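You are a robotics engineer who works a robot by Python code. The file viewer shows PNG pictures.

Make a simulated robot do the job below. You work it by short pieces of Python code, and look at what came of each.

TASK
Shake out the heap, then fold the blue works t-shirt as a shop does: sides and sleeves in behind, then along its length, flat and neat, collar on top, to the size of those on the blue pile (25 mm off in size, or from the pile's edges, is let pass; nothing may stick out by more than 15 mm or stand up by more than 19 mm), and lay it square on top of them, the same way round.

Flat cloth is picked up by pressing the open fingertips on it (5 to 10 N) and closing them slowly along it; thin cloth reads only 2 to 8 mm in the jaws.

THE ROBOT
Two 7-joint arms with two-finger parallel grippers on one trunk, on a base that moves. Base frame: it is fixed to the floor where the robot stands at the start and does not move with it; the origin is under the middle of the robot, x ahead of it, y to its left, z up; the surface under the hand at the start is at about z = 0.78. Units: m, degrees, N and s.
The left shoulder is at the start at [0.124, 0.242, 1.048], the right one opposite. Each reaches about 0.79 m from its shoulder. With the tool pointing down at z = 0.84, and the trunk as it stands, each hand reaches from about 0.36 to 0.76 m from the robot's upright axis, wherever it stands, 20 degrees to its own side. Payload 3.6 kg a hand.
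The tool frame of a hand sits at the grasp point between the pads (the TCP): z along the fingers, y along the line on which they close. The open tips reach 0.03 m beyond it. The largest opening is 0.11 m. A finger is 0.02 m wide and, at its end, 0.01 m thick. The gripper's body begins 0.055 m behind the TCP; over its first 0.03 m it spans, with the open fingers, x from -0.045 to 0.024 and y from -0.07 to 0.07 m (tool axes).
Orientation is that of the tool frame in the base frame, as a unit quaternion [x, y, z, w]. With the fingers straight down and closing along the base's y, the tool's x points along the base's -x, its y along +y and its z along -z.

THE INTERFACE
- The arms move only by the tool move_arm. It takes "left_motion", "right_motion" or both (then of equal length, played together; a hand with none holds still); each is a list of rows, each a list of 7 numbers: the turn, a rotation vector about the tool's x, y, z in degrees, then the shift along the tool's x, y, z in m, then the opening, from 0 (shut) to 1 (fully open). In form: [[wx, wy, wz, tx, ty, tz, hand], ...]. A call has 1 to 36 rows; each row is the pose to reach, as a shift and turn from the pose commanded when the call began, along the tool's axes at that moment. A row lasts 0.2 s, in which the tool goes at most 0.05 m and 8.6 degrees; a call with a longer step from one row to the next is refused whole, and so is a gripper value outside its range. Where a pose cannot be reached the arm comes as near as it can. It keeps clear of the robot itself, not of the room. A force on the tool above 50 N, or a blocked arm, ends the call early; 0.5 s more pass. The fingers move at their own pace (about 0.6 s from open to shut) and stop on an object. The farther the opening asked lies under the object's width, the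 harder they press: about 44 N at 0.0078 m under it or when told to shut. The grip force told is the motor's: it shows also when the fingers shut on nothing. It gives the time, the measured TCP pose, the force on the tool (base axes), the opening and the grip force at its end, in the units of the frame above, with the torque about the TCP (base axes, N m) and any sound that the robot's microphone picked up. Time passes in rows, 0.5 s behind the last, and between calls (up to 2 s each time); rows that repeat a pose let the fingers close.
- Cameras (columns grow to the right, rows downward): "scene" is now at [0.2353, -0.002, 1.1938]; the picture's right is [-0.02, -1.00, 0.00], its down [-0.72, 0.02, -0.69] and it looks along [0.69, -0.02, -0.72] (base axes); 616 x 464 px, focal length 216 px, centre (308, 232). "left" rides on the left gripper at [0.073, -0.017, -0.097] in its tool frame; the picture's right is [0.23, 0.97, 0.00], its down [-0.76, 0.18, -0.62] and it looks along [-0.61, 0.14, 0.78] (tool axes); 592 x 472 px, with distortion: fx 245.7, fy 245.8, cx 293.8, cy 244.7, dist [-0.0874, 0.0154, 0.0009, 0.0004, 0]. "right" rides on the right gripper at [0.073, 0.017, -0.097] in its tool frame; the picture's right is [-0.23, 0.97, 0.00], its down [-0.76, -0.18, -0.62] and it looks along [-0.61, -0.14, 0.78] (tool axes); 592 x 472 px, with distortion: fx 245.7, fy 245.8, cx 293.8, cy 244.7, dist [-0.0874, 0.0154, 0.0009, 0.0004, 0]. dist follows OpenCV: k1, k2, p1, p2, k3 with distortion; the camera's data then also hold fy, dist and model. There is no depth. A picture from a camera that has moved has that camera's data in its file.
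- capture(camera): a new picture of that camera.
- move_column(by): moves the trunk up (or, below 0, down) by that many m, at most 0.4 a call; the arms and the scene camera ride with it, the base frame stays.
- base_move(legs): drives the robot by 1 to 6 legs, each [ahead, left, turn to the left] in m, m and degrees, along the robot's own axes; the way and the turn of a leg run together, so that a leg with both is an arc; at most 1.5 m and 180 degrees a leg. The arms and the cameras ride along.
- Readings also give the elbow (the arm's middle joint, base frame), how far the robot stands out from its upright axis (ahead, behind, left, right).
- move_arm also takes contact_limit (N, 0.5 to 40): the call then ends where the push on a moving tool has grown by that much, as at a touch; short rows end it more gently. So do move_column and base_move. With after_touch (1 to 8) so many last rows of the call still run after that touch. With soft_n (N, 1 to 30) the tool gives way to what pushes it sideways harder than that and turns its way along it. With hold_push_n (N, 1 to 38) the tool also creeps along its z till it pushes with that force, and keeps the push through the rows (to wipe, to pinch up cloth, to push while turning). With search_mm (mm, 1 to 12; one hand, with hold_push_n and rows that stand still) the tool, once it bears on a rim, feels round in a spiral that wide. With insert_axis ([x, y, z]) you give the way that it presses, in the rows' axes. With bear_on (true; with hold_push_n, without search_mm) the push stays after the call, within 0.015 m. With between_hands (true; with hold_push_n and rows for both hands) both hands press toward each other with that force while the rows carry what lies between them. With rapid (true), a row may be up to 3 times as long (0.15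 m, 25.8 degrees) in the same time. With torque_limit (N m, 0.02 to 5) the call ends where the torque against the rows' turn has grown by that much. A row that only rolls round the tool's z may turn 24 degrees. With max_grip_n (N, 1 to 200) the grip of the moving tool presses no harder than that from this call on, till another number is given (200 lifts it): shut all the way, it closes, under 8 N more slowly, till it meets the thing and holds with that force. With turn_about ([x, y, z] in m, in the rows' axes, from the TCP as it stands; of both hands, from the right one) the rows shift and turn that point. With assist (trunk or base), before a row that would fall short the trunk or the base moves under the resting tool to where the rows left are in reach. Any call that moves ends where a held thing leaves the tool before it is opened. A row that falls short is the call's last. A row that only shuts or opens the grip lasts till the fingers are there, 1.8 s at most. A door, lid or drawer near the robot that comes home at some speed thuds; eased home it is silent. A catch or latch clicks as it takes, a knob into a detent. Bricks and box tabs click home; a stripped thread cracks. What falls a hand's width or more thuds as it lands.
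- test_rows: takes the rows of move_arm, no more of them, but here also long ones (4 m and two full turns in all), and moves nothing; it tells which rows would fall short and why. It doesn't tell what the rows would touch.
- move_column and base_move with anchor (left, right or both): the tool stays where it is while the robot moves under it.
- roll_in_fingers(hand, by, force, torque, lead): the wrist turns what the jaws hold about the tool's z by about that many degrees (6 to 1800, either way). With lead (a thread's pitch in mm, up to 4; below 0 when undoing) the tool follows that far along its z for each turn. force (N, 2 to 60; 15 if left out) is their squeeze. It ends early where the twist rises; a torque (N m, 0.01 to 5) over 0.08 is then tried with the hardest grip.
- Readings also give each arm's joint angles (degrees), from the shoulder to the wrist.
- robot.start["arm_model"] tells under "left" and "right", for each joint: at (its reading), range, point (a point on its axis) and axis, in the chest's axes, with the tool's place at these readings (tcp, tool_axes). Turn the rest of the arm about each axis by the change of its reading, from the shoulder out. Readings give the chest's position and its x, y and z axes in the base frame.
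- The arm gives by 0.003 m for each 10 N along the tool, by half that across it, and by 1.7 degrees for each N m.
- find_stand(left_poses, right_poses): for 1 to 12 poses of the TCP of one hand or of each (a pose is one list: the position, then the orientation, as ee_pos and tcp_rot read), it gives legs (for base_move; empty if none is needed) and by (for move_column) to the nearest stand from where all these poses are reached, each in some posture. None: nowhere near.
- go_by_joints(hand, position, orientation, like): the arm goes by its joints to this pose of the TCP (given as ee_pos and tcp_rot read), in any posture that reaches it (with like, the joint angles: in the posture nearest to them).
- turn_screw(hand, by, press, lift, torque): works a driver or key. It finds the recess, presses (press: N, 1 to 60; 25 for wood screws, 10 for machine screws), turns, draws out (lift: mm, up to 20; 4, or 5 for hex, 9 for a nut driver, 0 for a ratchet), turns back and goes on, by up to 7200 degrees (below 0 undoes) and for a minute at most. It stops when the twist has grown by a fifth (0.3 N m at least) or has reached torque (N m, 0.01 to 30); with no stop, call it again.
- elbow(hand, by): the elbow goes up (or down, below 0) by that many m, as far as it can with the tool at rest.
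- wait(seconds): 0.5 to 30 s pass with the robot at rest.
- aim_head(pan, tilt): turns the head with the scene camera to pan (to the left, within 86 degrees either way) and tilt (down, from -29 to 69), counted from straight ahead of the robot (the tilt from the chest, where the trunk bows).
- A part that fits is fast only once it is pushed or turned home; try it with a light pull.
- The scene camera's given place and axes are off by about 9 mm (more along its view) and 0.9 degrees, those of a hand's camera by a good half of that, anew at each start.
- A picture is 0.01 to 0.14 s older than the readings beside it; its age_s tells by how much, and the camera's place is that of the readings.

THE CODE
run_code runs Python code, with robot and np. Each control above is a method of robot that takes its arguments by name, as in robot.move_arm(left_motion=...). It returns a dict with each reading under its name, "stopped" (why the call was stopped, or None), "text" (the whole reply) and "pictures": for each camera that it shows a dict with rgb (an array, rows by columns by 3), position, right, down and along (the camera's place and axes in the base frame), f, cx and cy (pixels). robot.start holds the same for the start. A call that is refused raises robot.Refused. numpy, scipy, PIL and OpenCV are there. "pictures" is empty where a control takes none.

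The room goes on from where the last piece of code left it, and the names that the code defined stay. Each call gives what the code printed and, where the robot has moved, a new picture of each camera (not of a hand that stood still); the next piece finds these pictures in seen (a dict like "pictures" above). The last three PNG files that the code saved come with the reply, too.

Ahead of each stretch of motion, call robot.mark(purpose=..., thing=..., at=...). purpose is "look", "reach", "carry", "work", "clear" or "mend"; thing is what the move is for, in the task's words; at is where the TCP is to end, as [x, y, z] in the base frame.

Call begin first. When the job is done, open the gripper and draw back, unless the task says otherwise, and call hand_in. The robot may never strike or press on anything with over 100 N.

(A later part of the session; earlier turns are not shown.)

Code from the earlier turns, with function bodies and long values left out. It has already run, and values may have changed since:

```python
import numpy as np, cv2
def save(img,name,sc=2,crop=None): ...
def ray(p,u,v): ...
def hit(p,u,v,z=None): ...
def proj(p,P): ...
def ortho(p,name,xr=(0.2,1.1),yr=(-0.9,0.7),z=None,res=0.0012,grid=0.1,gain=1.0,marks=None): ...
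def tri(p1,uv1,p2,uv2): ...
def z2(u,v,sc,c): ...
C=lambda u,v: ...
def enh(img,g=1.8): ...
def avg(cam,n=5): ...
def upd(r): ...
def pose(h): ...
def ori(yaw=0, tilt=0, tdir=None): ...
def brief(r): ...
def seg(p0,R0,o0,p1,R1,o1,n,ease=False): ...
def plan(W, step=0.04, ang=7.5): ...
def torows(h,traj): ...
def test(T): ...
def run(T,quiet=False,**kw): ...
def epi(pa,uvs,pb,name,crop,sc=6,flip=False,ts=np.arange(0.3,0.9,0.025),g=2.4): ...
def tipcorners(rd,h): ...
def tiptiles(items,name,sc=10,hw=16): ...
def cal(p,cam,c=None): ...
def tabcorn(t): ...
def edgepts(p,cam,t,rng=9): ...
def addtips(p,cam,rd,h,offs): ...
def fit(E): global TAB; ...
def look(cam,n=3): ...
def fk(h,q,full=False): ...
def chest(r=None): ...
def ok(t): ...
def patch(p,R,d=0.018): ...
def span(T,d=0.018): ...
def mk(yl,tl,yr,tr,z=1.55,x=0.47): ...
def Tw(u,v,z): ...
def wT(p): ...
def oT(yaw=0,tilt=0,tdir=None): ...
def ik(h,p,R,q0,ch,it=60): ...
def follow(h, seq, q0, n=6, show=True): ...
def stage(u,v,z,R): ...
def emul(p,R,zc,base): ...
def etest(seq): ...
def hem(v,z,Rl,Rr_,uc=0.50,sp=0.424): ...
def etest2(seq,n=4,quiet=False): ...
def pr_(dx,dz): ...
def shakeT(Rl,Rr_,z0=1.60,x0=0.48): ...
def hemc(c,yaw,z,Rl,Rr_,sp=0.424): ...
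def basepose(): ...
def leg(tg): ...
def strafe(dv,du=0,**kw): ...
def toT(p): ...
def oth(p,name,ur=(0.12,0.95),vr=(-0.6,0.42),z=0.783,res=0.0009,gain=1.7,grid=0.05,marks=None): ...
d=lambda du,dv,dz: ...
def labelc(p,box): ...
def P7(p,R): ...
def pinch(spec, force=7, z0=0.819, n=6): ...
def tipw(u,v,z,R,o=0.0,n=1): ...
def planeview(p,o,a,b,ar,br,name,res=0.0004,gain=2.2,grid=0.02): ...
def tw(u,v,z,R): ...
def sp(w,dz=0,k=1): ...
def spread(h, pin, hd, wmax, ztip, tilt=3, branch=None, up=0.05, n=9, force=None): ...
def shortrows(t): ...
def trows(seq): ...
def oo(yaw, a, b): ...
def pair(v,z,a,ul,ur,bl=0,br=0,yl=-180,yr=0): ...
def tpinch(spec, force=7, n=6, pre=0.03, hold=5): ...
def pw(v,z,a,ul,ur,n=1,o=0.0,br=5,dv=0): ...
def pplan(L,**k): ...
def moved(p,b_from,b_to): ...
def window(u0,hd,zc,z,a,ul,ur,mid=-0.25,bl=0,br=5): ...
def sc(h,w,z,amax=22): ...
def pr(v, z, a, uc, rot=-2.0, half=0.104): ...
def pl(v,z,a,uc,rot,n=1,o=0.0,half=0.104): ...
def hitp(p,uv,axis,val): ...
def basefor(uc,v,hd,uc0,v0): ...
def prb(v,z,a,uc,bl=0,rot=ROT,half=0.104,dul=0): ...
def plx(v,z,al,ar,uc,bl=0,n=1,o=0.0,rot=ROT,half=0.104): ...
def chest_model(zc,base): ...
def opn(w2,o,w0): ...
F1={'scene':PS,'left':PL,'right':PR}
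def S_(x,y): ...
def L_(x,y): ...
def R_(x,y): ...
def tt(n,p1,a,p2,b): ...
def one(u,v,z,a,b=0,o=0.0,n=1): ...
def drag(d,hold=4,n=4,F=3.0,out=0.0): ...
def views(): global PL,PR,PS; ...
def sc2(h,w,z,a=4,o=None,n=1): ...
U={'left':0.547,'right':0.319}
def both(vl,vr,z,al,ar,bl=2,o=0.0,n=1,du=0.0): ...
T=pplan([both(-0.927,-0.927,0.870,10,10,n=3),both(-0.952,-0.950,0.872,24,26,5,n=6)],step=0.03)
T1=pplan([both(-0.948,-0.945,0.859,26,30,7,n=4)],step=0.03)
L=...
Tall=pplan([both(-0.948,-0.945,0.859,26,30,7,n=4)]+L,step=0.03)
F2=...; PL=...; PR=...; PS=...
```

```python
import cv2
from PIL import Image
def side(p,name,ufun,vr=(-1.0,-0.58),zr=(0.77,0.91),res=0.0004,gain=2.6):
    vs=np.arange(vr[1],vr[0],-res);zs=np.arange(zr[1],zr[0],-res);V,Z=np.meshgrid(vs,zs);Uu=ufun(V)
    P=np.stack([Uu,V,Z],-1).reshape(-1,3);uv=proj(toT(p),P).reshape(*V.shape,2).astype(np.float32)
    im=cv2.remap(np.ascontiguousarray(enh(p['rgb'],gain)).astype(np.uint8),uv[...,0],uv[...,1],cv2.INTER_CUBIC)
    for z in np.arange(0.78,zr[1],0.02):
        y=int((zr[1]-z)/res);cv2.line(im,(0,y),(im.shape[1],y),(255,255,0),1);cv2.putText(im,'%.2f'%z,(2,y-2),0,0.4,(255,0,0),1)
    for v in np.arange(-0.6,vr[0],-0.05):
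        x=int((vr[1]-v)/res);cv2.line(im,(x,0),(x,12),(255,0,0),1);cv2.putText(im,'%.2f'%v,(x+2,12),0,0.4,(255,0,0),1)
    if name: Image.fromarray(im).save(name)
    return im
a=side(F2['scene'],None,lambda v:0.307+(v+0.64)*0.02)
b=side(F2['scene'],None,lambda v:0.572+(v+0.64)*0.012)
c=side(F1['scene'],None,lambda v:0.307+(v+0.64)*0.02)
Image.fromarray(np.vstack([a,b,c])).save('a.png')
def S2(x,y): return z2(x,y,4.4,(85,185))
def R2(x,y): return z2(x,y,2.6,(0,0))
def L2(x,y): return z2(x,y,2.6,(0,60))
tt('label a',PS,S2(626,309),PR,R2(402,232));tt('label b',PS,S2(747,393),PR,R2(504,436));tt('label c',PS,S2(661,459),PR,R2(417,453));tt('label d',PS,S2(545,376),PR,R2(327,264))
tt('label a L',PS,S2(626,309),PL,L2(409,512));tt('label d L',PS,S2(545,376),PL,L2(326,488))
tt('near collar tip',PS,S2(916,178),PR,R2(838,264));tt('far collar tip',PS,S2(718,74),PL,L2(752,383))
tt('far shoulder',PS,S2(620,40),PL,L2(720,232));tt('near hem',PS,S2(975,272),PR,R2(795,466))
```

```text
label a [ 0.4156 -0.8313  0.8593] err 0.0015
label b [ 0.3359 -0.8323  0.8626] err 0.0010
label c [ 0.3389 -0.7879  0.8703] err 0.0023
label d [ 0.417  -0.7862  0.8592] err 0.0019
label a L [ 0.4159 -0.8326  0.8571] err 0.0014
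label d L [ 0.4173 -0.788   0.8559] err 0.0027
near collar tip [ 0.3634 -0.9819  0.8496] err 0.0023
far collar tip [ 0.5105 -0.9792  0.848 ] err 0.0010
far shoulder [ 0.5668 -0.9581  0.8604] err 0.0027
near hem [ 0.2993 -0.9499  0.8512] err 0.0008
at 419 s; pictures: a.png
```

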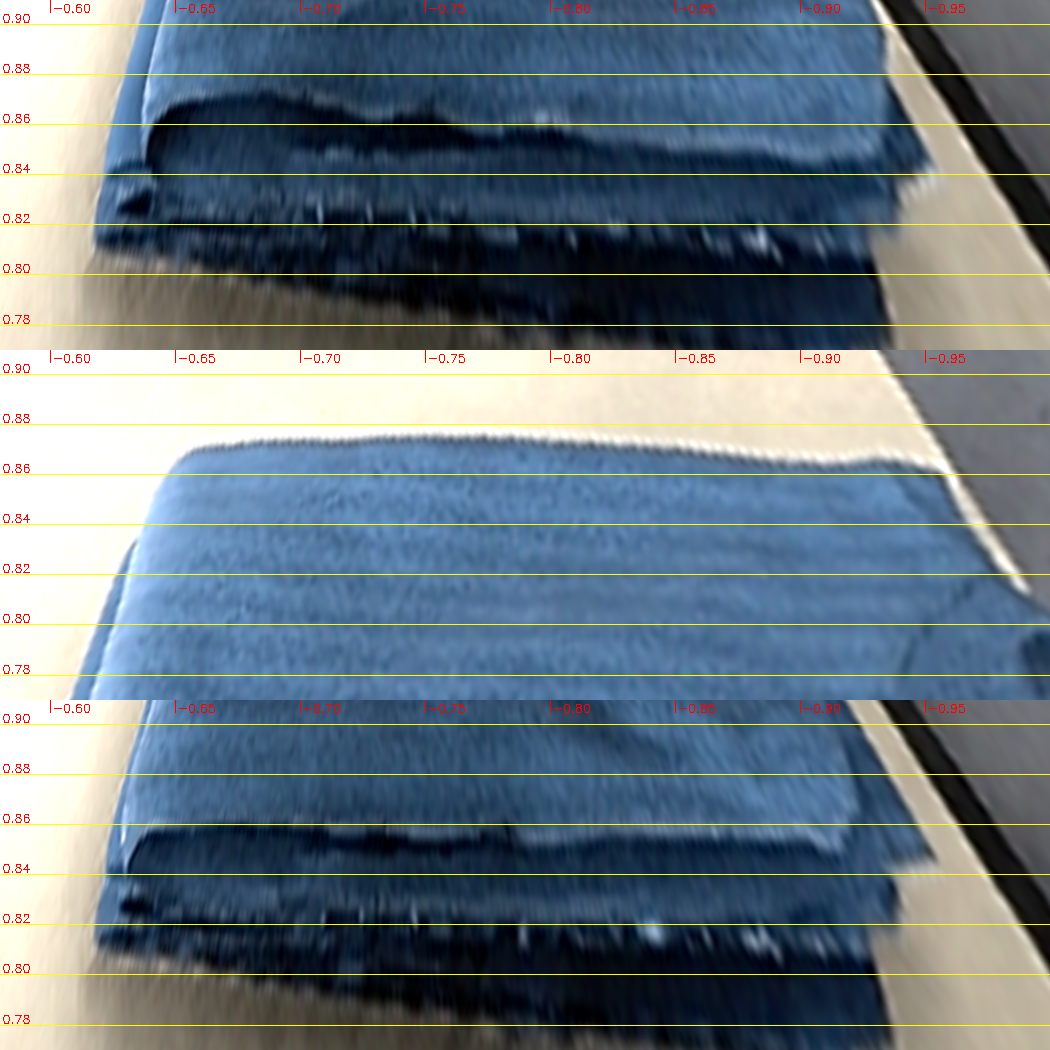

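```python
from scipy import ndimage as ndi
def samp(p,Uu,V,z):
    P=np.stack([Uu,V,np.broadcast_to(z,Uu.shape)],-1).reshape(-1,3);uv=proj(toT(p),P).reshape(*V.shape,2).astype(np.float32)
    g=np.log(np.asarray(p['rgb'],np.float32).mean(2)+4)
    im=cv2.remap(g,uv[...,0],uv[...,1],cv2.INTER_CUBIC);H,Wd=g.shape
    return im,(uv[...,0]>1)&(uv[...,0]<Wd-2)&(uv[...,1]>1)&(uv[...,1]<H-2)
def sweep(pairs,ur=(0.29,0.59),vr=(-0.99,-0.61),zs=np.arange(0.84,0.892,0.001),res=0.001,s1=1.0,s2=5.0,win=9):
    us=np.arange(ur[1],ur[0],-res);vs=np.arange(vr[1],vr[0],-res);V,Uu=np.meshgrid(vs,us);S=[]
    for z in zs:
        tot=0;cnt=0;C={}
        for pa,pb in pairs:
            for p in (pa,pb):
                if id(p) not in C:
                    im,m=samp(p,Uu,V,z);f=ndi.gaussian_filter(im,s1)-ndi.gaussian_filter(im,s2);f=np.clip(f,-0.05,0.05);C[id(p)]=(f,m)
            (a,ma),(b,mb)=C[id(pa)],C[id(pb)];m=ma&mb;G=lambda x:ndi.gaussian_filter(x*m,win)
            tot=tot+m*G(a*b)/np.sqrt(G(a*a)*G(b*b)+1e-12);cnt=cnt+m
        S.append(tot/np.maximum(cnt,1))
    S=np.array(S);return us,vs,zs[S.argmax(0)],S.max(0)
def table(us,vs,Z,Q,du=0.02,dv=0.02,q=0.35):
    js=[int(np.argmin(abs(vs-v))) for v in np.arange(vs[0]-0.01,vs[-1],-dv)]
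    print('      '+' '.join('%4d'%round(-vs[j]*1000) for j in js))
    for u in np.arange(us[0]-0.01,us[-1],-du):
        i=int(np.argmin(abs(us-u)));print('%.3f '%us[i]+' '.join(('%4d'%round(Z[i,j]*1000)) if Q[i,j]>q else '   .' for j in js))
PS=look('scene',16);PR=look('right',10);PL=look('left',10);F2={'scene':PS,'left':PL,'right':PR}
us,vs,Z,Q=sweep([(PS,PR)],s1=1.5,s2=6,win=10);table(us,vs,Z,Q)
us,vs,Z,Q=sweep([(PS,PL)],s1=1.5,s2=6,win=10);table(us,vs,Z,Q)
```

```text
620  640  660  680  700  720  740  760  780  800  820  840  860  880  900  920  940  960  980
0.580    .    .    .    .    .    .    .    .    .    .    .    .    .    .    .    .    .    .    .
0.560    .    .    .    .    .    .    .    .    .    .    .    .    .    .    .    .    .    .    .
0.540    .    .    .    .    .    .    .    .    .    .    .    .    .    .    .    .    .    .    .
0.520  840    .    .    .    .    .    .    .    .    .    .    .    .    .    .    .    .    .    .
0.500  854    .  846  842  841  840  841    .    .    .    .    .    .    .    .    .    .    .    .
0.480  866    .  844  841  841  841  865  864  885    .    .    .    .    .    .    .    .    .    .
0.460  865  875  875  842  842  863  863  861  859  859  858  857    .    .    .    .    .    .    .
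0.440  863  874  874  864  864  863  841  859  858  857  857  857  857  858  856    .    .    .    .
0.420  861  873  848  866  865  844  861  859  860  857  858  859  857  858  856  856    .  858    .
0.400  861  872  870  868  845  863  862  875  862  862  861  860  857  858  869  856  856  857  857
0.380  862  874  872  868  864  879  892  865  866  865  862  861  857  858  859  870    .    .  853
0.360  864  876  856  882  865  866  868  867  867  866  862  861  858  858  858  857  856    .    .
0.340  866  877  875  883  840  867  868  871  870  866  862  862  861  883  882    .    .  871  872
0.320  868  878  857  857  840  877  880  881    .  868    .  873  873  870  883  871  845  847  878
0.300  864    .  892  892  858  858  879  879  876  850  865  868  870  871  885  873  846  846  881
       620  640  660  680  700  720  740  760  780  800  820  840  860  880  900  920  940  960  980
0.580    .    .    .  847  867  865  841  864  864  862  861  859  858  855  853  853  855  854    .
0.560    .    .    .    .  867  844  842    .    .  848  859  857  856  882  871    .  892  869    .
0.540    .    .    .  845  843  842  892  840    .  847  846  845  844  861  861  861  861  842  862
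0.520    .  850  845  843  852  851  848  857  865  873  855  863  862  859  859  859    .  882    .
0.500  840  855  843  862  850  868  848  857  881  881  880  843  841  858  859  860    .    .    .
0.480  846  864  862  868  848  847  847  846  888  844  843  841  858  858    .    .    .  858    .
0.460  850  867  866  855  863  863  887  887  841  841  841  858  857  856    .  882  882  859  860
0.440  849  865  864  863  846  878  861  841  857  857  857  857  856  855    .    .    .  859  859
0.420  848  863  864  864  864  844  842  858  857  857  857  857  856  855    .    .    .  856    .
0.400  847  864  866  866  863  861  859  866  857  856  876  857  857  856    .    .  848    .    .
0.380  848  865  867  866  862  846    .    .    .    .    .    .  841    .    .    .    .    .    .
0.360  850  868  869  874  855    .    .    .    .  866    .    .    .    .    .    .    .    .    .
0.340  852  868  844    .    .    .    .    .    .    .    .    .    .    .    .    .    .    .    .
0.320  852    .    .    .    .    .  880  849    .    .  892  867  867  866  863    .    .    .    .
0.300  855  841  890    .    .  884  882  880  876  876  871  869  866  863  861  861  847    .  892
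at 419 s; pictures: none, as the robot has not moved
```

```python
T1=pplan([(one(0.52,-0.78,0.935,0,0,0.2,1),one(0.295,-0.775,0.935,0,0,0.2,1))],step=0.045)
T12=pplan([(one(0.52,-0.78,0.935,0,0,0.2,1),one(0.295,-0.775,0.935,0,0,0.2,1)),(one(0.555,-0.725,0.92,0,0,0.2,1),one(0.335,-0.725,0.92,0,0,0.2,1))],step=0.045)
robot.mark(purpose='look',thing='fold end of the blue t-shirt',at=[float(x) for x in T12['right'][-1][0]])
if ok(test(T12)):
    r=run(T1);G1={c:look(c,8) for c in ('left','right')}
    r=run(pplan([(one(0.555,-0.725,0.92,0,0,0.2,2),one(0.335,-0.725,0.92,0,0,0.2,2))],step=0.045));G2={c:look(c,8) for c in ('left','right')}
    us,vs,Z,Q=sweep([(G1['right'],G2['right'])],ur=(0.29,0.45),vr=(-0.87,-0.61),s1=1.0,s2=4,win=7);table(us,vs,Z,Q,du=0.01,dv=0.0125,q=0.5)
    us,vs,Z,Q=sweep([(G1['left'],G2['left'])],ur=(0.43,0.59),vr=(-0.87,-0.61),s1=1.0,s2=4,win=7);table(us,vs,Z,Q,du=0.01,dv=0.0125,q=0.5)
    save(enh(G2['right']['rgb'],1.8),'a.png',2.2,crop=(80,0,540,300));save(enh(G2['left']['rgb'],1.8),'b.png',2.2,crop=(80,0,540,320))
```

```text
every row is in reach
t 420.4 stopped None
left [ 0.613 -0.71   0.965] z [ 0.  0. -1.] F [0.4, -0.3, -0.4] w 0.0203 gf 0.0 q [117.3, 60.3, -93.4, 112.4, 137.8, -116.6, -37.6]
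right [ 0.389 -0.733  0.964] z [-0.   -0.01 -1.  ] F [1.0, -0.2, -0.1] w 0.023 gf 0.2 q [125.6, -7.9, -94.2, 99.9, -99.1, 95.9, 25.0]
left joints allow a turn about the tool's z of: [170.0, -230.0] | right joints allow a turn about the tool's z of: [150.0, -190.0] | trunk travel left (down, up): [-0.206, 0.558] | robot x, y, heading: [0.0691, -0.5646, -46.7] | chest position: [0.1322, -0.6229, 1.0916] | head pan, tilt: [-0.1, 50.0]
t 421.3 stopped None
left [ 0.641 -0.649  0.95 ] z [-0. -0. -1.] F [0.5, -0.9, -0.3] w 0.0203 gf 0.0 q [114.8, 72.0, -92.3, 115.3, 136.1, -117.6, -45.4]
right [ 0.422 -0.677  0.95 ] z [ 0.  0. -1.] F [0.1, -0.2, -0.8] w 0.023 gf 0.1 q [124.4, -19.8, -94.6, 87.9, -99.1, 95.3, 25.3]
left joints allow a turn about the tool's z of: [160.0, -230.0] | right joints allow a turn about the tool's z of: [150.0, -190.0] | trunk travel left (down, up): [-0.206, 0.558] | robot x, y, heading: [0.0691, -0.5645, -46.7] | chest position: [0.1321, -0.6224, 1.0917] | head pan, tilt: [-0.1, 50.0]
       620  632  645  657  670  682  695  707  720  732  745  757  770  782  795  807  820  832  845  857
0.440  856  864  865    .    .  860    .    .    .    .    .    .    .    .    .    .    .    .    .    .
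0.430  858  864  866  865  863  864    .    .    .    .    .    .    .    .    .    .    .    .    .    .
0.420  861  864  866  866  865  865  865  863  861    .    .    .    .    .    .    .    .    .    .    .
0.410  862  864  866  867  867  866  865  863  861  859    .    .    .    .    .    .    .    .    .    .
0.400  863  865  867  868  868  866  864  863  861  860  859  859    .  861  858    .    .    .    .    .
0.390  862  866  868  869  868  866  863  862  862  861  861  861  861  862  859  858  858    .    .    .
0.380  863  866  869  870  868  865  863  863  863  864  864  864  863  863  860  859  858  857  857  854
0.370  864  866  869  870  868  864  863  863  865  866  867  865  863  863  860  859  858  858  856  854
0.360  864  866  870  871  869  865  864  864  866  867  867  866  863  863  860  859  859  858  857  855
0.350  864  867  870  871  869  866  865  865  866  866  866  866  866  864  861  859  859  859  858  857
0.340  866  868  871  872  869  867  866  866  867  867  869  869  868  866  864  860  859  859  858  858
0.330  867  870  871  873  871  869  867  868  870  870  871  869  868  866  865  863  860  859  859  860
0.320  867  871  871  872  872    .  869    .    .    .    .    .  892  864  864  865  866  866  865  863
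0.310  863  865  867  869  872    .    .    .    .    .    .    .    .    .  862  863  865  864  863  855
0.300  854  858  860  866    .    .    .  850  854    .    .  851  847  848  857  857  862  857  855  853
0.290  849  858  859  866    .    .  843  847  845    .    .  847  847  848  856  856  856  855  855  853
       620  632  645  657  670  682  695  707  720  732  745  757  770  782  795  807  820  832  845  857
0.580  840  842    .    .    .    .    .    .    .    .    .    .    .  857  858  855  846  846  846  850
0.570  841  842    .    .  841  862  862  862  861  863  865  865  862  861  860  860  853  851  851  852
0.560  840    .    .    .  871  874  875  876  876  877  877  876  875  874  874  873  871  870  868  867
0.550  840    .    .  869  871  873  875  875  875  876  875  874  872  871  871  870  868  867  866  864
0.540  840    .    .  870  872  873    .    .  872  873    .    .  868  867  866  865  864  864  863  862
0.530  840    .    .  873  873  873    .    .  870  869    .    .  866  865  864  863  863  862  862  861
0.520  840    .    .  873  873    .    .    .    .  867    .    .  863  863  863  863  863  862  862  860
0.510  840    .    .  871  872    .    .    .    .  865    .    .    .  863  864  864  864  863  862  860
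0.500  840    .    .  870  870    .    .    .    .  865    .    .    .    .  864  864  863  863  861  859
0.490  840    .    .  870  869    .    .    .    .  865    .    .    .    .  863    .    .  861  859  858
0.480  840    .    .  869  867    .    .    .    .  864  863    .    .    .    .    .    .  859  858  858
0.470  840    .    .  867    .    .    .    .    .  863    .    .    .    .    .    .    .    .  857  857
0.460  840    .    .  866    .    .    .    .    .  861    .    .    .    .    .    .    .    .    .  856
0.450    .    .    .  865    .    .    .    .    .    .    .    .    .    .    .    .    .    .    .  856
0.440  875    .    .  863    .    .    .    .    .    .    .    .    .    .  877    .    .    .    .    .
at 421 s; pictures: scene, right, left, a.png, b.png
```

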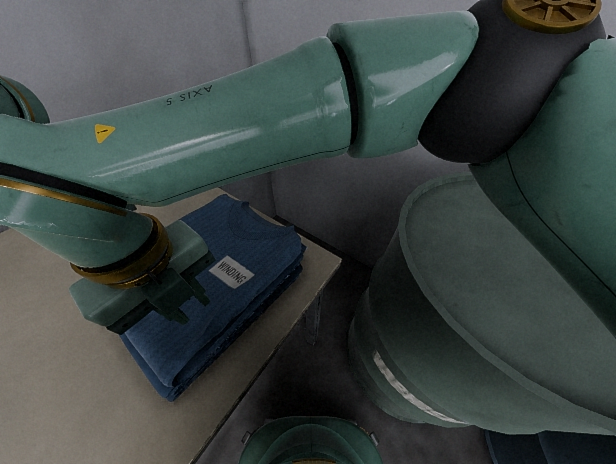

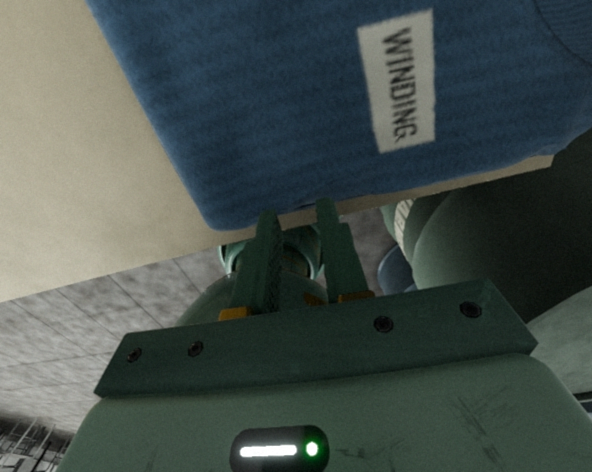

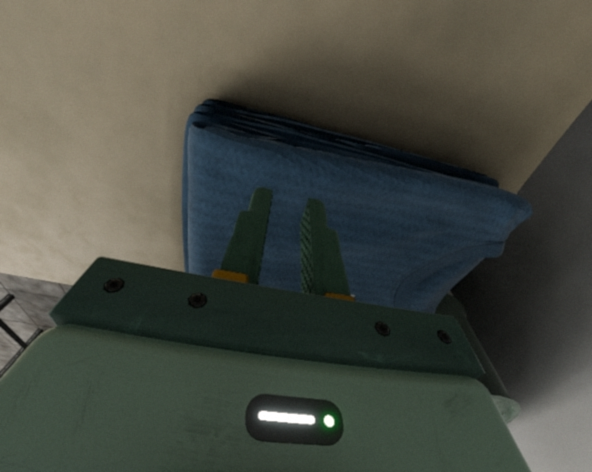

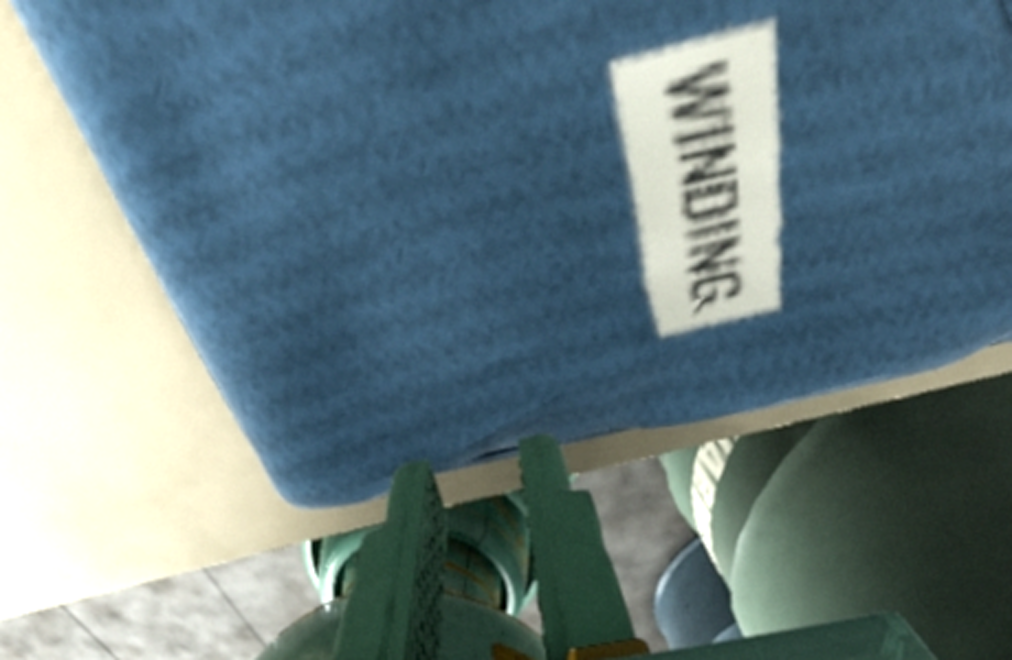

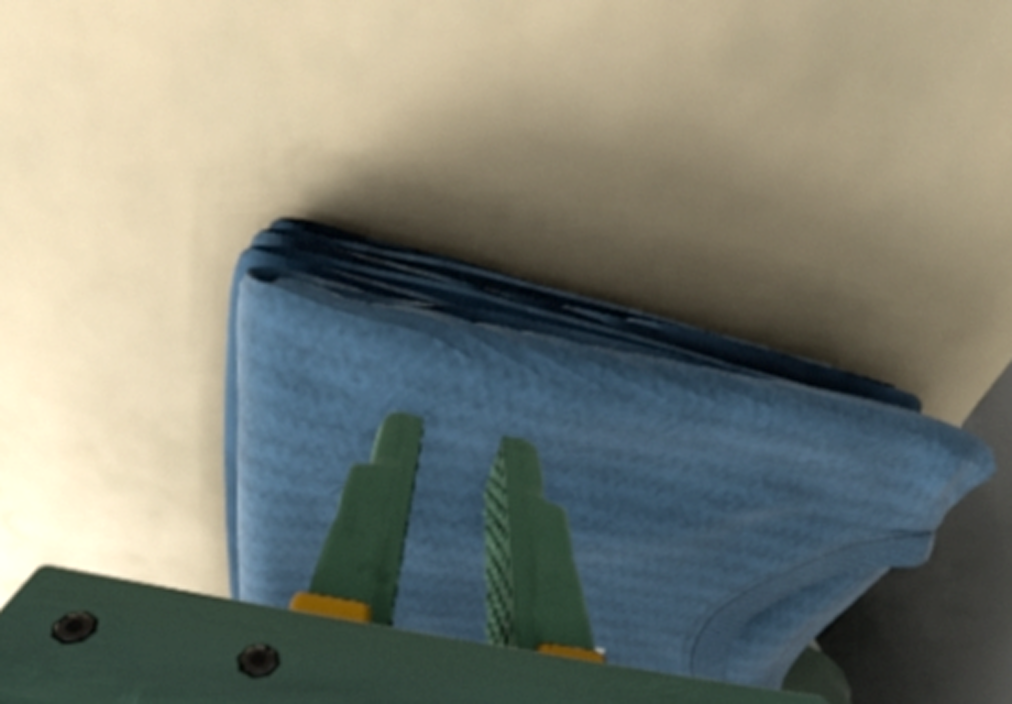

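```python
print(np.round(toT(G2['left'])['position'],3),np.round(toT(G2['right'])['position'],3))
a=oth(G2['left'],'a.png',ur=(0.40,0.62),vr=(-0.78,-0.58),z=0.853,res=0.00025,gain=2.4,grid=0.02)
b=oth(G2['left'],'b.png',ur=(0.40,0.62),vr=(-0.78,-0.58),z=0.827,res=0.00025,gain=2.4,grid=0.02)
c=oth(G2['right'],'c.png',ur=(0.28,0.48),vr=(-0.78,-0.58),z=0.853,res=0.00025,gain=2.4,grid=0.02)
```

```text
[ 0.629 -0.714  1.049] [ 0.413 -0.744  1.046]
at 421 s; pictures: a.png, b.png, c.png
```

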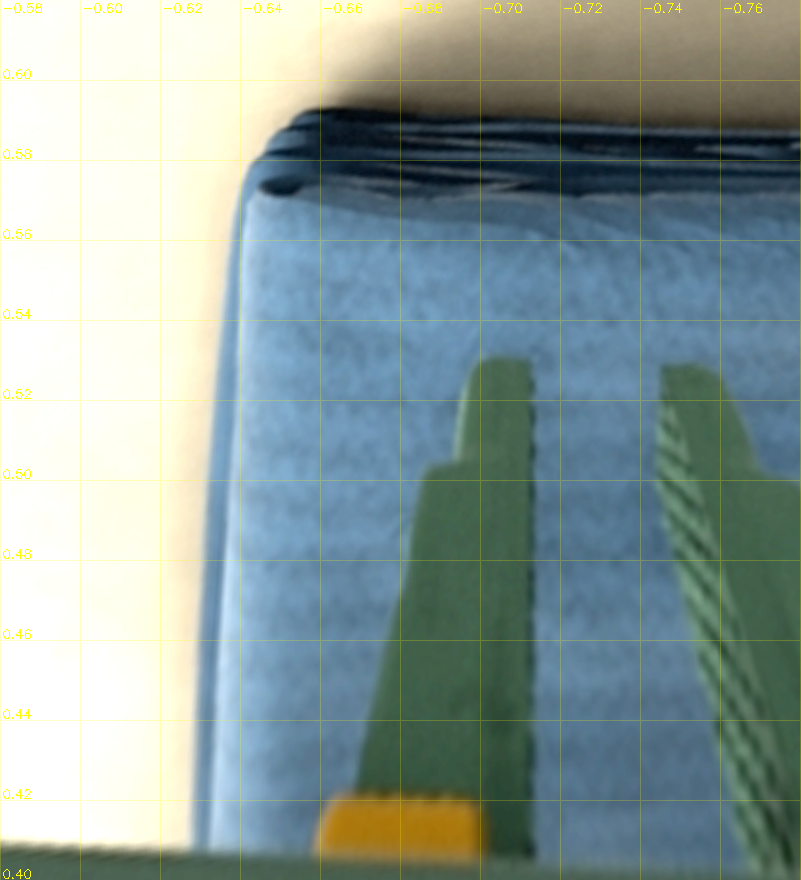

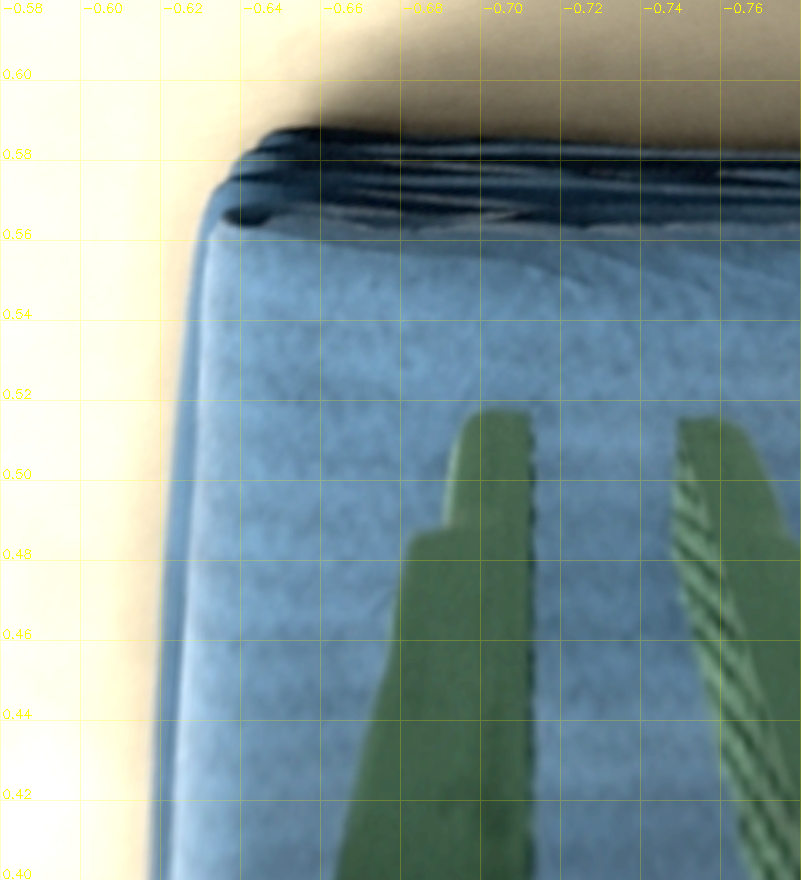

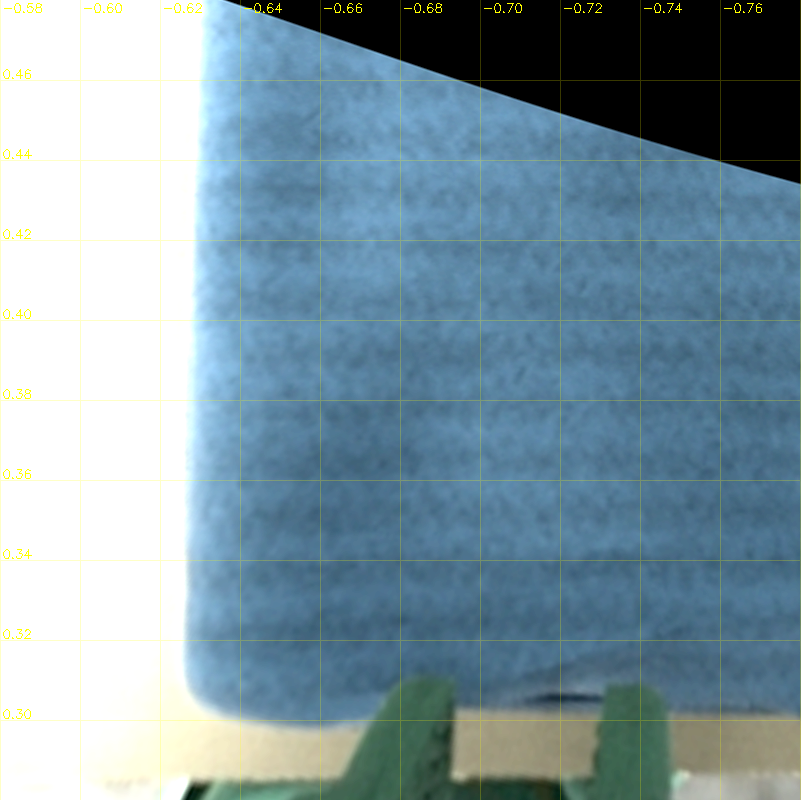

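```python
PA={'left':(0.559,-0.735,0.05),'right':(0.324,-0.700,0.06)}
def pat(h,z,n=1,du=0,dv=0): return one(PA[h][0]+du,PA[h][1]+dv,z,0,0,PA[h][2]/0.11,n)
T=plan({h:[pat(h,0.885,3),pat(h,0.856,3)] for h in PA})
robot.mark(purpose='work',thing='side folds of the blue t-shirt (pat flat)',at=[float(x) for x in T['left'][-1][0]])
if ok(test(T)):
    r=run(T)
    if not r['stopped']:
        r=run(plan({h:[pat(h,0.856,6)] for h in PA}),hold_push_n=7)
        for h in PA:
            p,R=pose(h); print(h,np.round(wT(p+R.apply([0,0,0.03])),4))
        r=run(plan({h:[pat(h,0.885,2),pat(h,0.915,2,0.008,0)] for h in PA}),quiet=True);G3={c:look(c,8) for c in ('left','right','scene')}
        for h in ('right','left'):
            us,vs,Z,Q=sweep([(G3[h],G1[h])],ur=(0.29,0.39) if h=='right' else (0.50,0.59),vr=(-0.87,-0.61),s1=1.0,s2=4,win=7);table(us,vs,Z,Q,du=0.01,dv=0.0125,q=0.5)
        save(enh(G3['right']['rgb'],1.8),'a.png',2.2,crop=(80,0,540,300));save(enh(G3['left']['rgb'],1.8),'b.png',2.2,crop=(80,0,540,320))
```

```text
every row is in reach
t 423.2 stopped None
left [ 0.646 -0.659  0.887] z [ 0.    0.01 -1.  ] F [0.6, -0.6, 0.9] w 0.0503 gf 0.1 q [104.9, 70.2, -92.7, 114.0, 123.5, -107.2, -50.6]
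right [ 0.409 -0.654  0.886] z [-0.  0. -1.] F [0.6, 0.6, 0.4] w 0.0601 gf 0.1 q [117.8, -23.3, -100.1, 90.6, -103.3, 88.8, 33.6]
left joints allow a turn about the tool's z of: [120.0, -230.0] | right joints allow a turn about the tool's z of: [160.0, -200.0] | trunk travel left (down, up): [-0.206, 0.558] | robot x, y, heading: [0.0691, -0.5645, -46.7] | chest position: [0.1322, -0.6221, 1.0915] | head pan, tilt: [-0.1, 50.0]
t 424.5 stopped None
left [ 0.646 -0.659  0.881] z [ 0.   -0.01 -1.  ] F [1.1, 0.6, 3.9] w 0.0503 gf 0.1 q [103.7, 70.5, -92.4, 114.0, 122.0, -105.4, -52.2]
right [ 0.409 -0.653  0.88 ] z [ 0.  0. -1.] F [0.0, -0.2, 4.8] w 0.0601 gf 0.3 q [117.0, -23.5, -100.8, 90.7, -103.8, 88.1, 34.2]
left joints allow a turn about the tool's z of: [120.0, -230.0] | right joints allow a turn about the tool's z of: [160.0, -200.0] | trunk travel left (down, up): [-0.206, 0.558] | robot x, y, heading: [0.0691, -0.5645, -46.7] | chest position: [0.1317, -0.6219, 1.0916] | head pan, tilt: [-0.1, 50.0]
left [ 0.559  -0.7348  0.8506]
right [ 0.3241 -0.6991  0.8499]
       620  632  645  657  670  682  695  707  720  732  745  757  770  782  795  807  820  832  845  857
0.380  847    .  870  872  868  863  862  863  864  864  864  862  860  858  858  859  856  853  853  852
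0.370  847    .  869  871  867  863  863  864  865  866  866  863  860  859  859  859  856  854  854  852
0.360  849    .    .  865  864  862  863  864  865  866  867  866  862  859  859  859  857  855  855  853
0.350  851    .  865  861  861  860  861  862  863  864  866  866  865  861  859  858  855  854  855  854
0.340  854  867  865  860  858  855  858  852  859  861  863  865  865  862  861  859  857  855  855  855
0.330  867  870  862  859  856  854  857  853  856    .  863  864  865  865  865  863  861  858  858  857
0.320  866    .  855  857  855  856  857    .    .    .  862    .    .    .  866  865  865  864  863  861
0.310    .    .    .    .  853  856    .    .    .    .    .    .    .    .  865  864  865  864  863  861
0.300    .    .  840  843  851  853  851  850    .    .    .    .    .    .  862  863  863  862  855  854
0.290    .    .  840  842  849  851  848  846  843    .    .    .  845  845  855  861  861  840  854  854
       620  632  645  657  670  682  695  707  720  732  745  757  770  782  795  807  820  832  845  857
0.580  840  850    .    .    .    .    .    .    .    .    .    .    .    .  849  848  842  840  841  841
0.570  842  847    .    .    .    .    .    .    .    .    .  850  851  849  849  849  844  841  842  843
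0.560  840    .    .    .    .    .    .    .    .    .    .  863  861  861  860  859  859  859  859  858
0.550  840    .    .    .  863    .    .    .  890  890  888  887    .    .    .  858  857  859  858  857
0.540  840    .    .  862  861    .    .    .  888  888  887  856    .    .    .  856  855  856  856  855
0.530  840    .    .  858    .    .    .    .  852  855  855  854  853    .    .  854  854  854  853  854
0.520  840    .    .    .    .    .    .    .  851  854  854  854  854    .    .    .  853  853  853  853
0.510    .    .    .    .    .    .    .    .    .  857  855  856  855    .    .    .    .  854  854  853
at 426 s; pictures: scene, right, left, a.png, b.png
```

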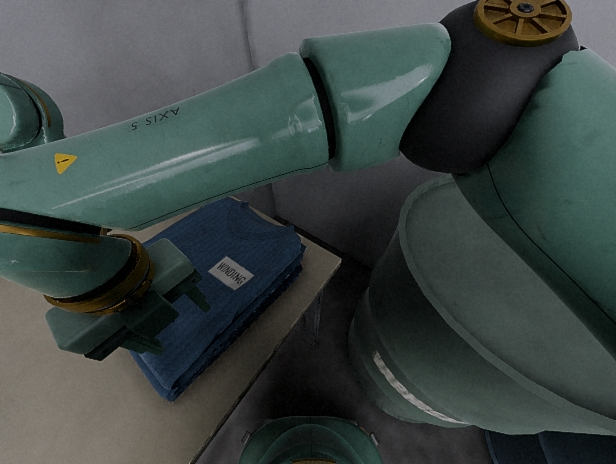

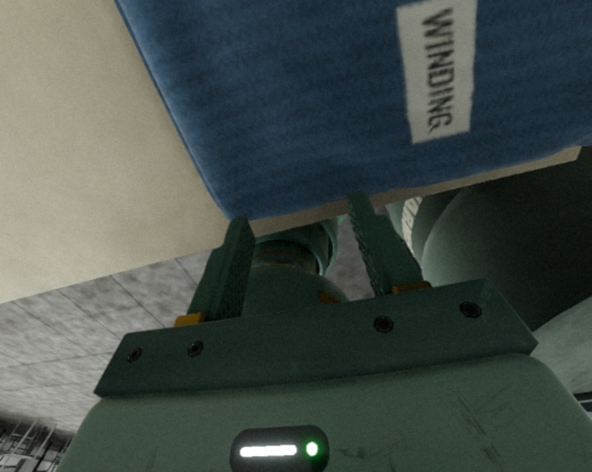

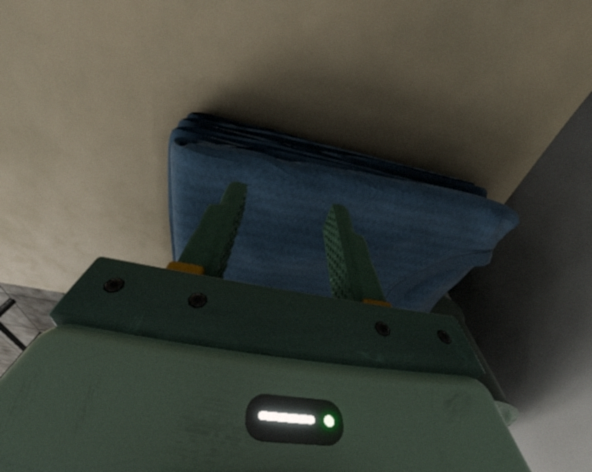

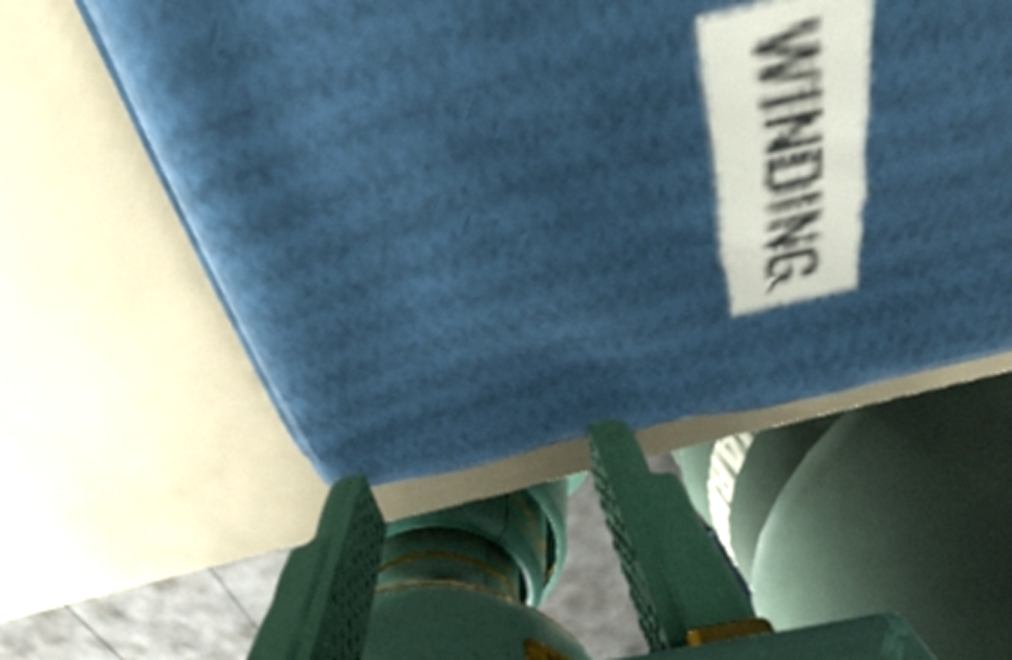

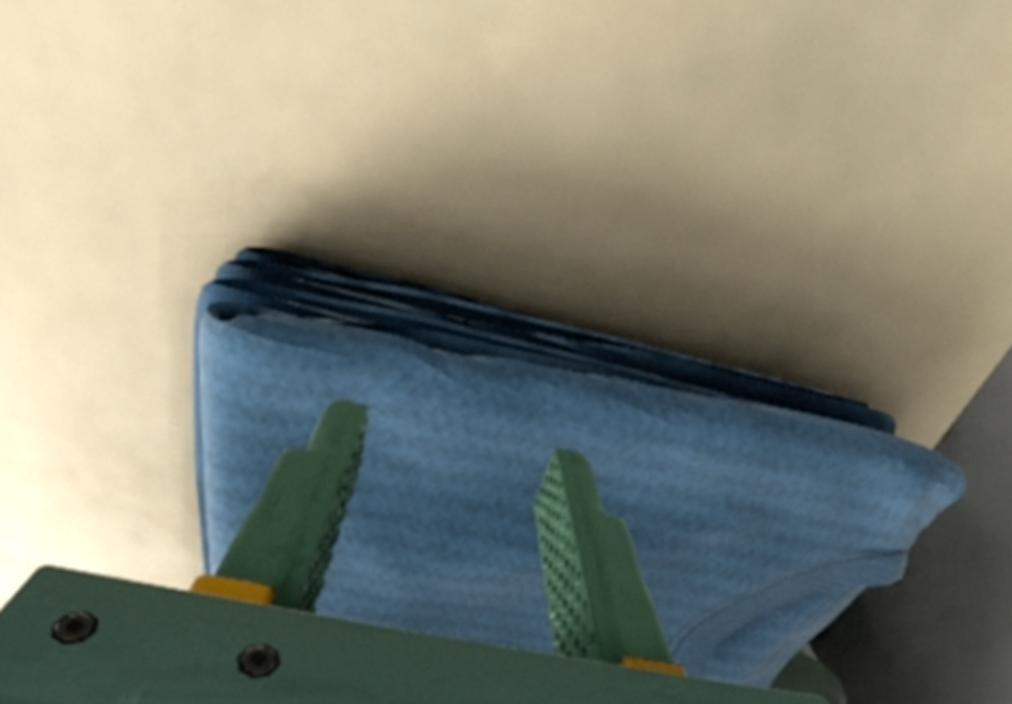

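```python
robot.mark(purpose='clear',thing='folded blue t-shirt',at=[float(x) for x in one(0.52,-0.86,1.03,0)[0]])
w1=(one(0.527,-0.785,0.94,0,0,0.5,2),one(0.295,-0.755,0.94,0,0,0.55,2))
w2=(one(0.51,-0.89,1.03,0,0,0.7,1),one(0.29,-0.93,1.03,0,0,0.7,1))
if ok(test(pplan([w1,w2],step=0.045))):
    r=run(pplan([w1],step=0.045),quiet=True);G4={c:look(c,8) for c in ('left','right')}
    for h in ('right','left'):
        us,vs,Z,Q=sweep([(G3[h],G4[h])],ur=(0.29,0.45) if h=='right' else (0.43,0.59),vr=(-0.90,-0.61),s1=1.0,s2=4,win=7);table(us,vs,Z,Q,du=0.01,dv=0.0125,q=0.5)
    r=run(pplan([w2],step=0.045));F3={c:look(c,10) for c in ('left','right','scene')}
    ims=[side(F['scene'],None,f) for f in (lambda v:0.307+(v+0.64)*0.02,lambda v:0.572+(v+0.64)*0.012) for F in (F2,F3)]
    Image.fromarray(np.vstack(ims[:2])).save('a.png');Image.fromarray(np.vstack(ims[2:])).save('b.png')
    save(enh(F3['scene']['rgb'],2.4),'c.png',4.4,crop=(85,185,315,410))
```

```text
every row is in reach
       620  632  645  657  670  682  695  707  720  732  745  757  770  782  795  807  820  832  845  857  870  882  895
0.440    .    .    .    .    .    .    .    .    .    .    .    .    .    .    .    .    .    .    .    .    .    .    .
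0.430    .    .    .  863  862    .    .    .    .    .    .    .    .    .    .    .    .    .    .    .    .    .    .
0.420    .    .  867  864  862  863  862  860    .    .    .    .    .    .    .    .    .    .    .    .    .    .    .
0.410    .    .  866  865  863  863  863  862  861    .    .    .    .    .    .    .    .    .    .    .    .    .    .
0.400    .    .  867  866  863  863  863  862  861  860  859    .    .  860  858    .    .    .    .    .    .    .    .
0.390    .    .    .  866  863  862  862  862  862  862  860  860  859  860  859  858  857    .    .    .    .    .    .
0.380    .    .  867  865  863  861  861  862  863  863  863  861  861  861  860  858  857  855    .  853  843    .    .
0.370    .    .  866  864  862  861  861  863  864  865  865  863  861  861  860  858  858  857  855  853  889  875  857
0.360  844    .  864  863  861  861  861  862  863  865  865  865  862  862  858  858  858  857  856  855  854  854  855
0.350  844    .  863  862  861  860  860  860  861  862  864  865  865  863  858  858  858  857  857  855  854  854  854
0.340  865  867  863  862  860  859  859  859  859  859  861  864  865  865  860  858  857  857  857  856  856  856  856
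0.330  863  866  862  861  861  861  860  860  860  860  860  863  865  866  863  861  858  858  858  858  859  860  862
0.320  860    .    .  859  861  862  862    .    .  860  859  862    .  865  865  865  865  865  864  863  863  863  864
0.310    .    .    .  853  855  857    .    .    .    .    .    .    .    .  863  863  864  864  863  863  861  861  857
0.300    .    .    .  850  853  853  847    .    .    .    .    .    .    .  861  861  861  858  855  854  854  854  854
0.290    .    .    .  845  852  850  844  843  843    .    .    .  844  848  855  860  855  855  854  854  854  854  854
       620  632  645  657  670  682  695  707  720  732  745  757  770  782  795  807  820  832  845  857  870  882  895
0.580  840  848    .    .    .    .    .  866  869    .    .    .    .  855  853  850  844  844  891  846  846  845  845
0.570  840  846    .    .    .  866  863  863  866  861  857  862  859  855  861  862  850  844  848  851  857  859  853
0.560  840    .    .    .  868  867  864  866  867  868  868  866  866  866  865  864  863  864  863  861  860  860  860
0.550  891    .    .  867  866  866    .    .  865  866  865  864    .    .    .  862  861  862  861  860  859  859  859
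0.540    .    .    .  865  865    .    .    .  864  864  863  862    .    .    .  859  859  859  859  858  858  857  857
0.530    .    .    .  866    .    .    .    .  862  862  861  860  859    .    .  857  857  857  857  857  857  856  856
0.520    .    .    .    .    .    .    .    .  861  860  860  859  859    .    .    .  856  857  857  857  856  855  855
0.510    .    .    .    .    .    .    .    .  861  860  859  859  859    .    .    .    .  858  857  856  855  855  856
0.500    .    .    .  890    .    .    .  863  862    .    .  860  862    .    .    .    .    .  857  855  855  855  856
0.490    .    .    .  885    .    .    .  863    .    .    .  861  863    .    .    .    .    .    .    .  855  855  855
0.480    .    .    .    .    .    .    .  862    .    .    .  862  861    .    .    .    .    .    .    .  855  855  855
0.470    .    .    .    .    .    .    .    .    .    .    .  861  860  858    .    .    .    .    .    .    .  854  854
0.460    .    .    .    .    .    .    .    .    .    .    .  858  857  856    .    .    .    .    .    .    .  853  853
0.450    .    .    .    .    .    .    .    .    .    .    .  856  856  855  855    .    .    .    .    .    .    .    .
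0.440    .    .  892    .    .    .    .    .    .    .    .  855  855  854  854    .    .    .    .    .    .    .    .
t 429.1 stopped None
left [ 0.616 -0.82   1.06 ] z [ 0.    0.01 -1.  ] F [0.5, -0.4, -0.3] w 0.0774 gf 0.1 q [125.3, 36.8, -92.4, 83.6, 151.6, -128.1, -34.8]
right [ 0.405 -0.886  1.06 ] z [-0.  0. -1.] F [0.5, 0.1, -0.5] w 0.077 gf 0.1 q [134.5, 8.3, -97.6, 87.9, -94.2, 107.8, -8.5]
left joints allow a turn about the tool's z of: [160.0, -240.0] | right joints allow a turn about the tool's z of: [180.0, -160.0] | trunk travel left (down, up): [-0.206, 0.558] | robot x, y, heading: [0.0691, -0.5645, -46.7] | chest position: [0.132, -0.6219, 1.093] | head pan, tilt: [-0.1, 50.0]
at 429 s; pictures: scene, right, left, a.png, b.png, c.png
```

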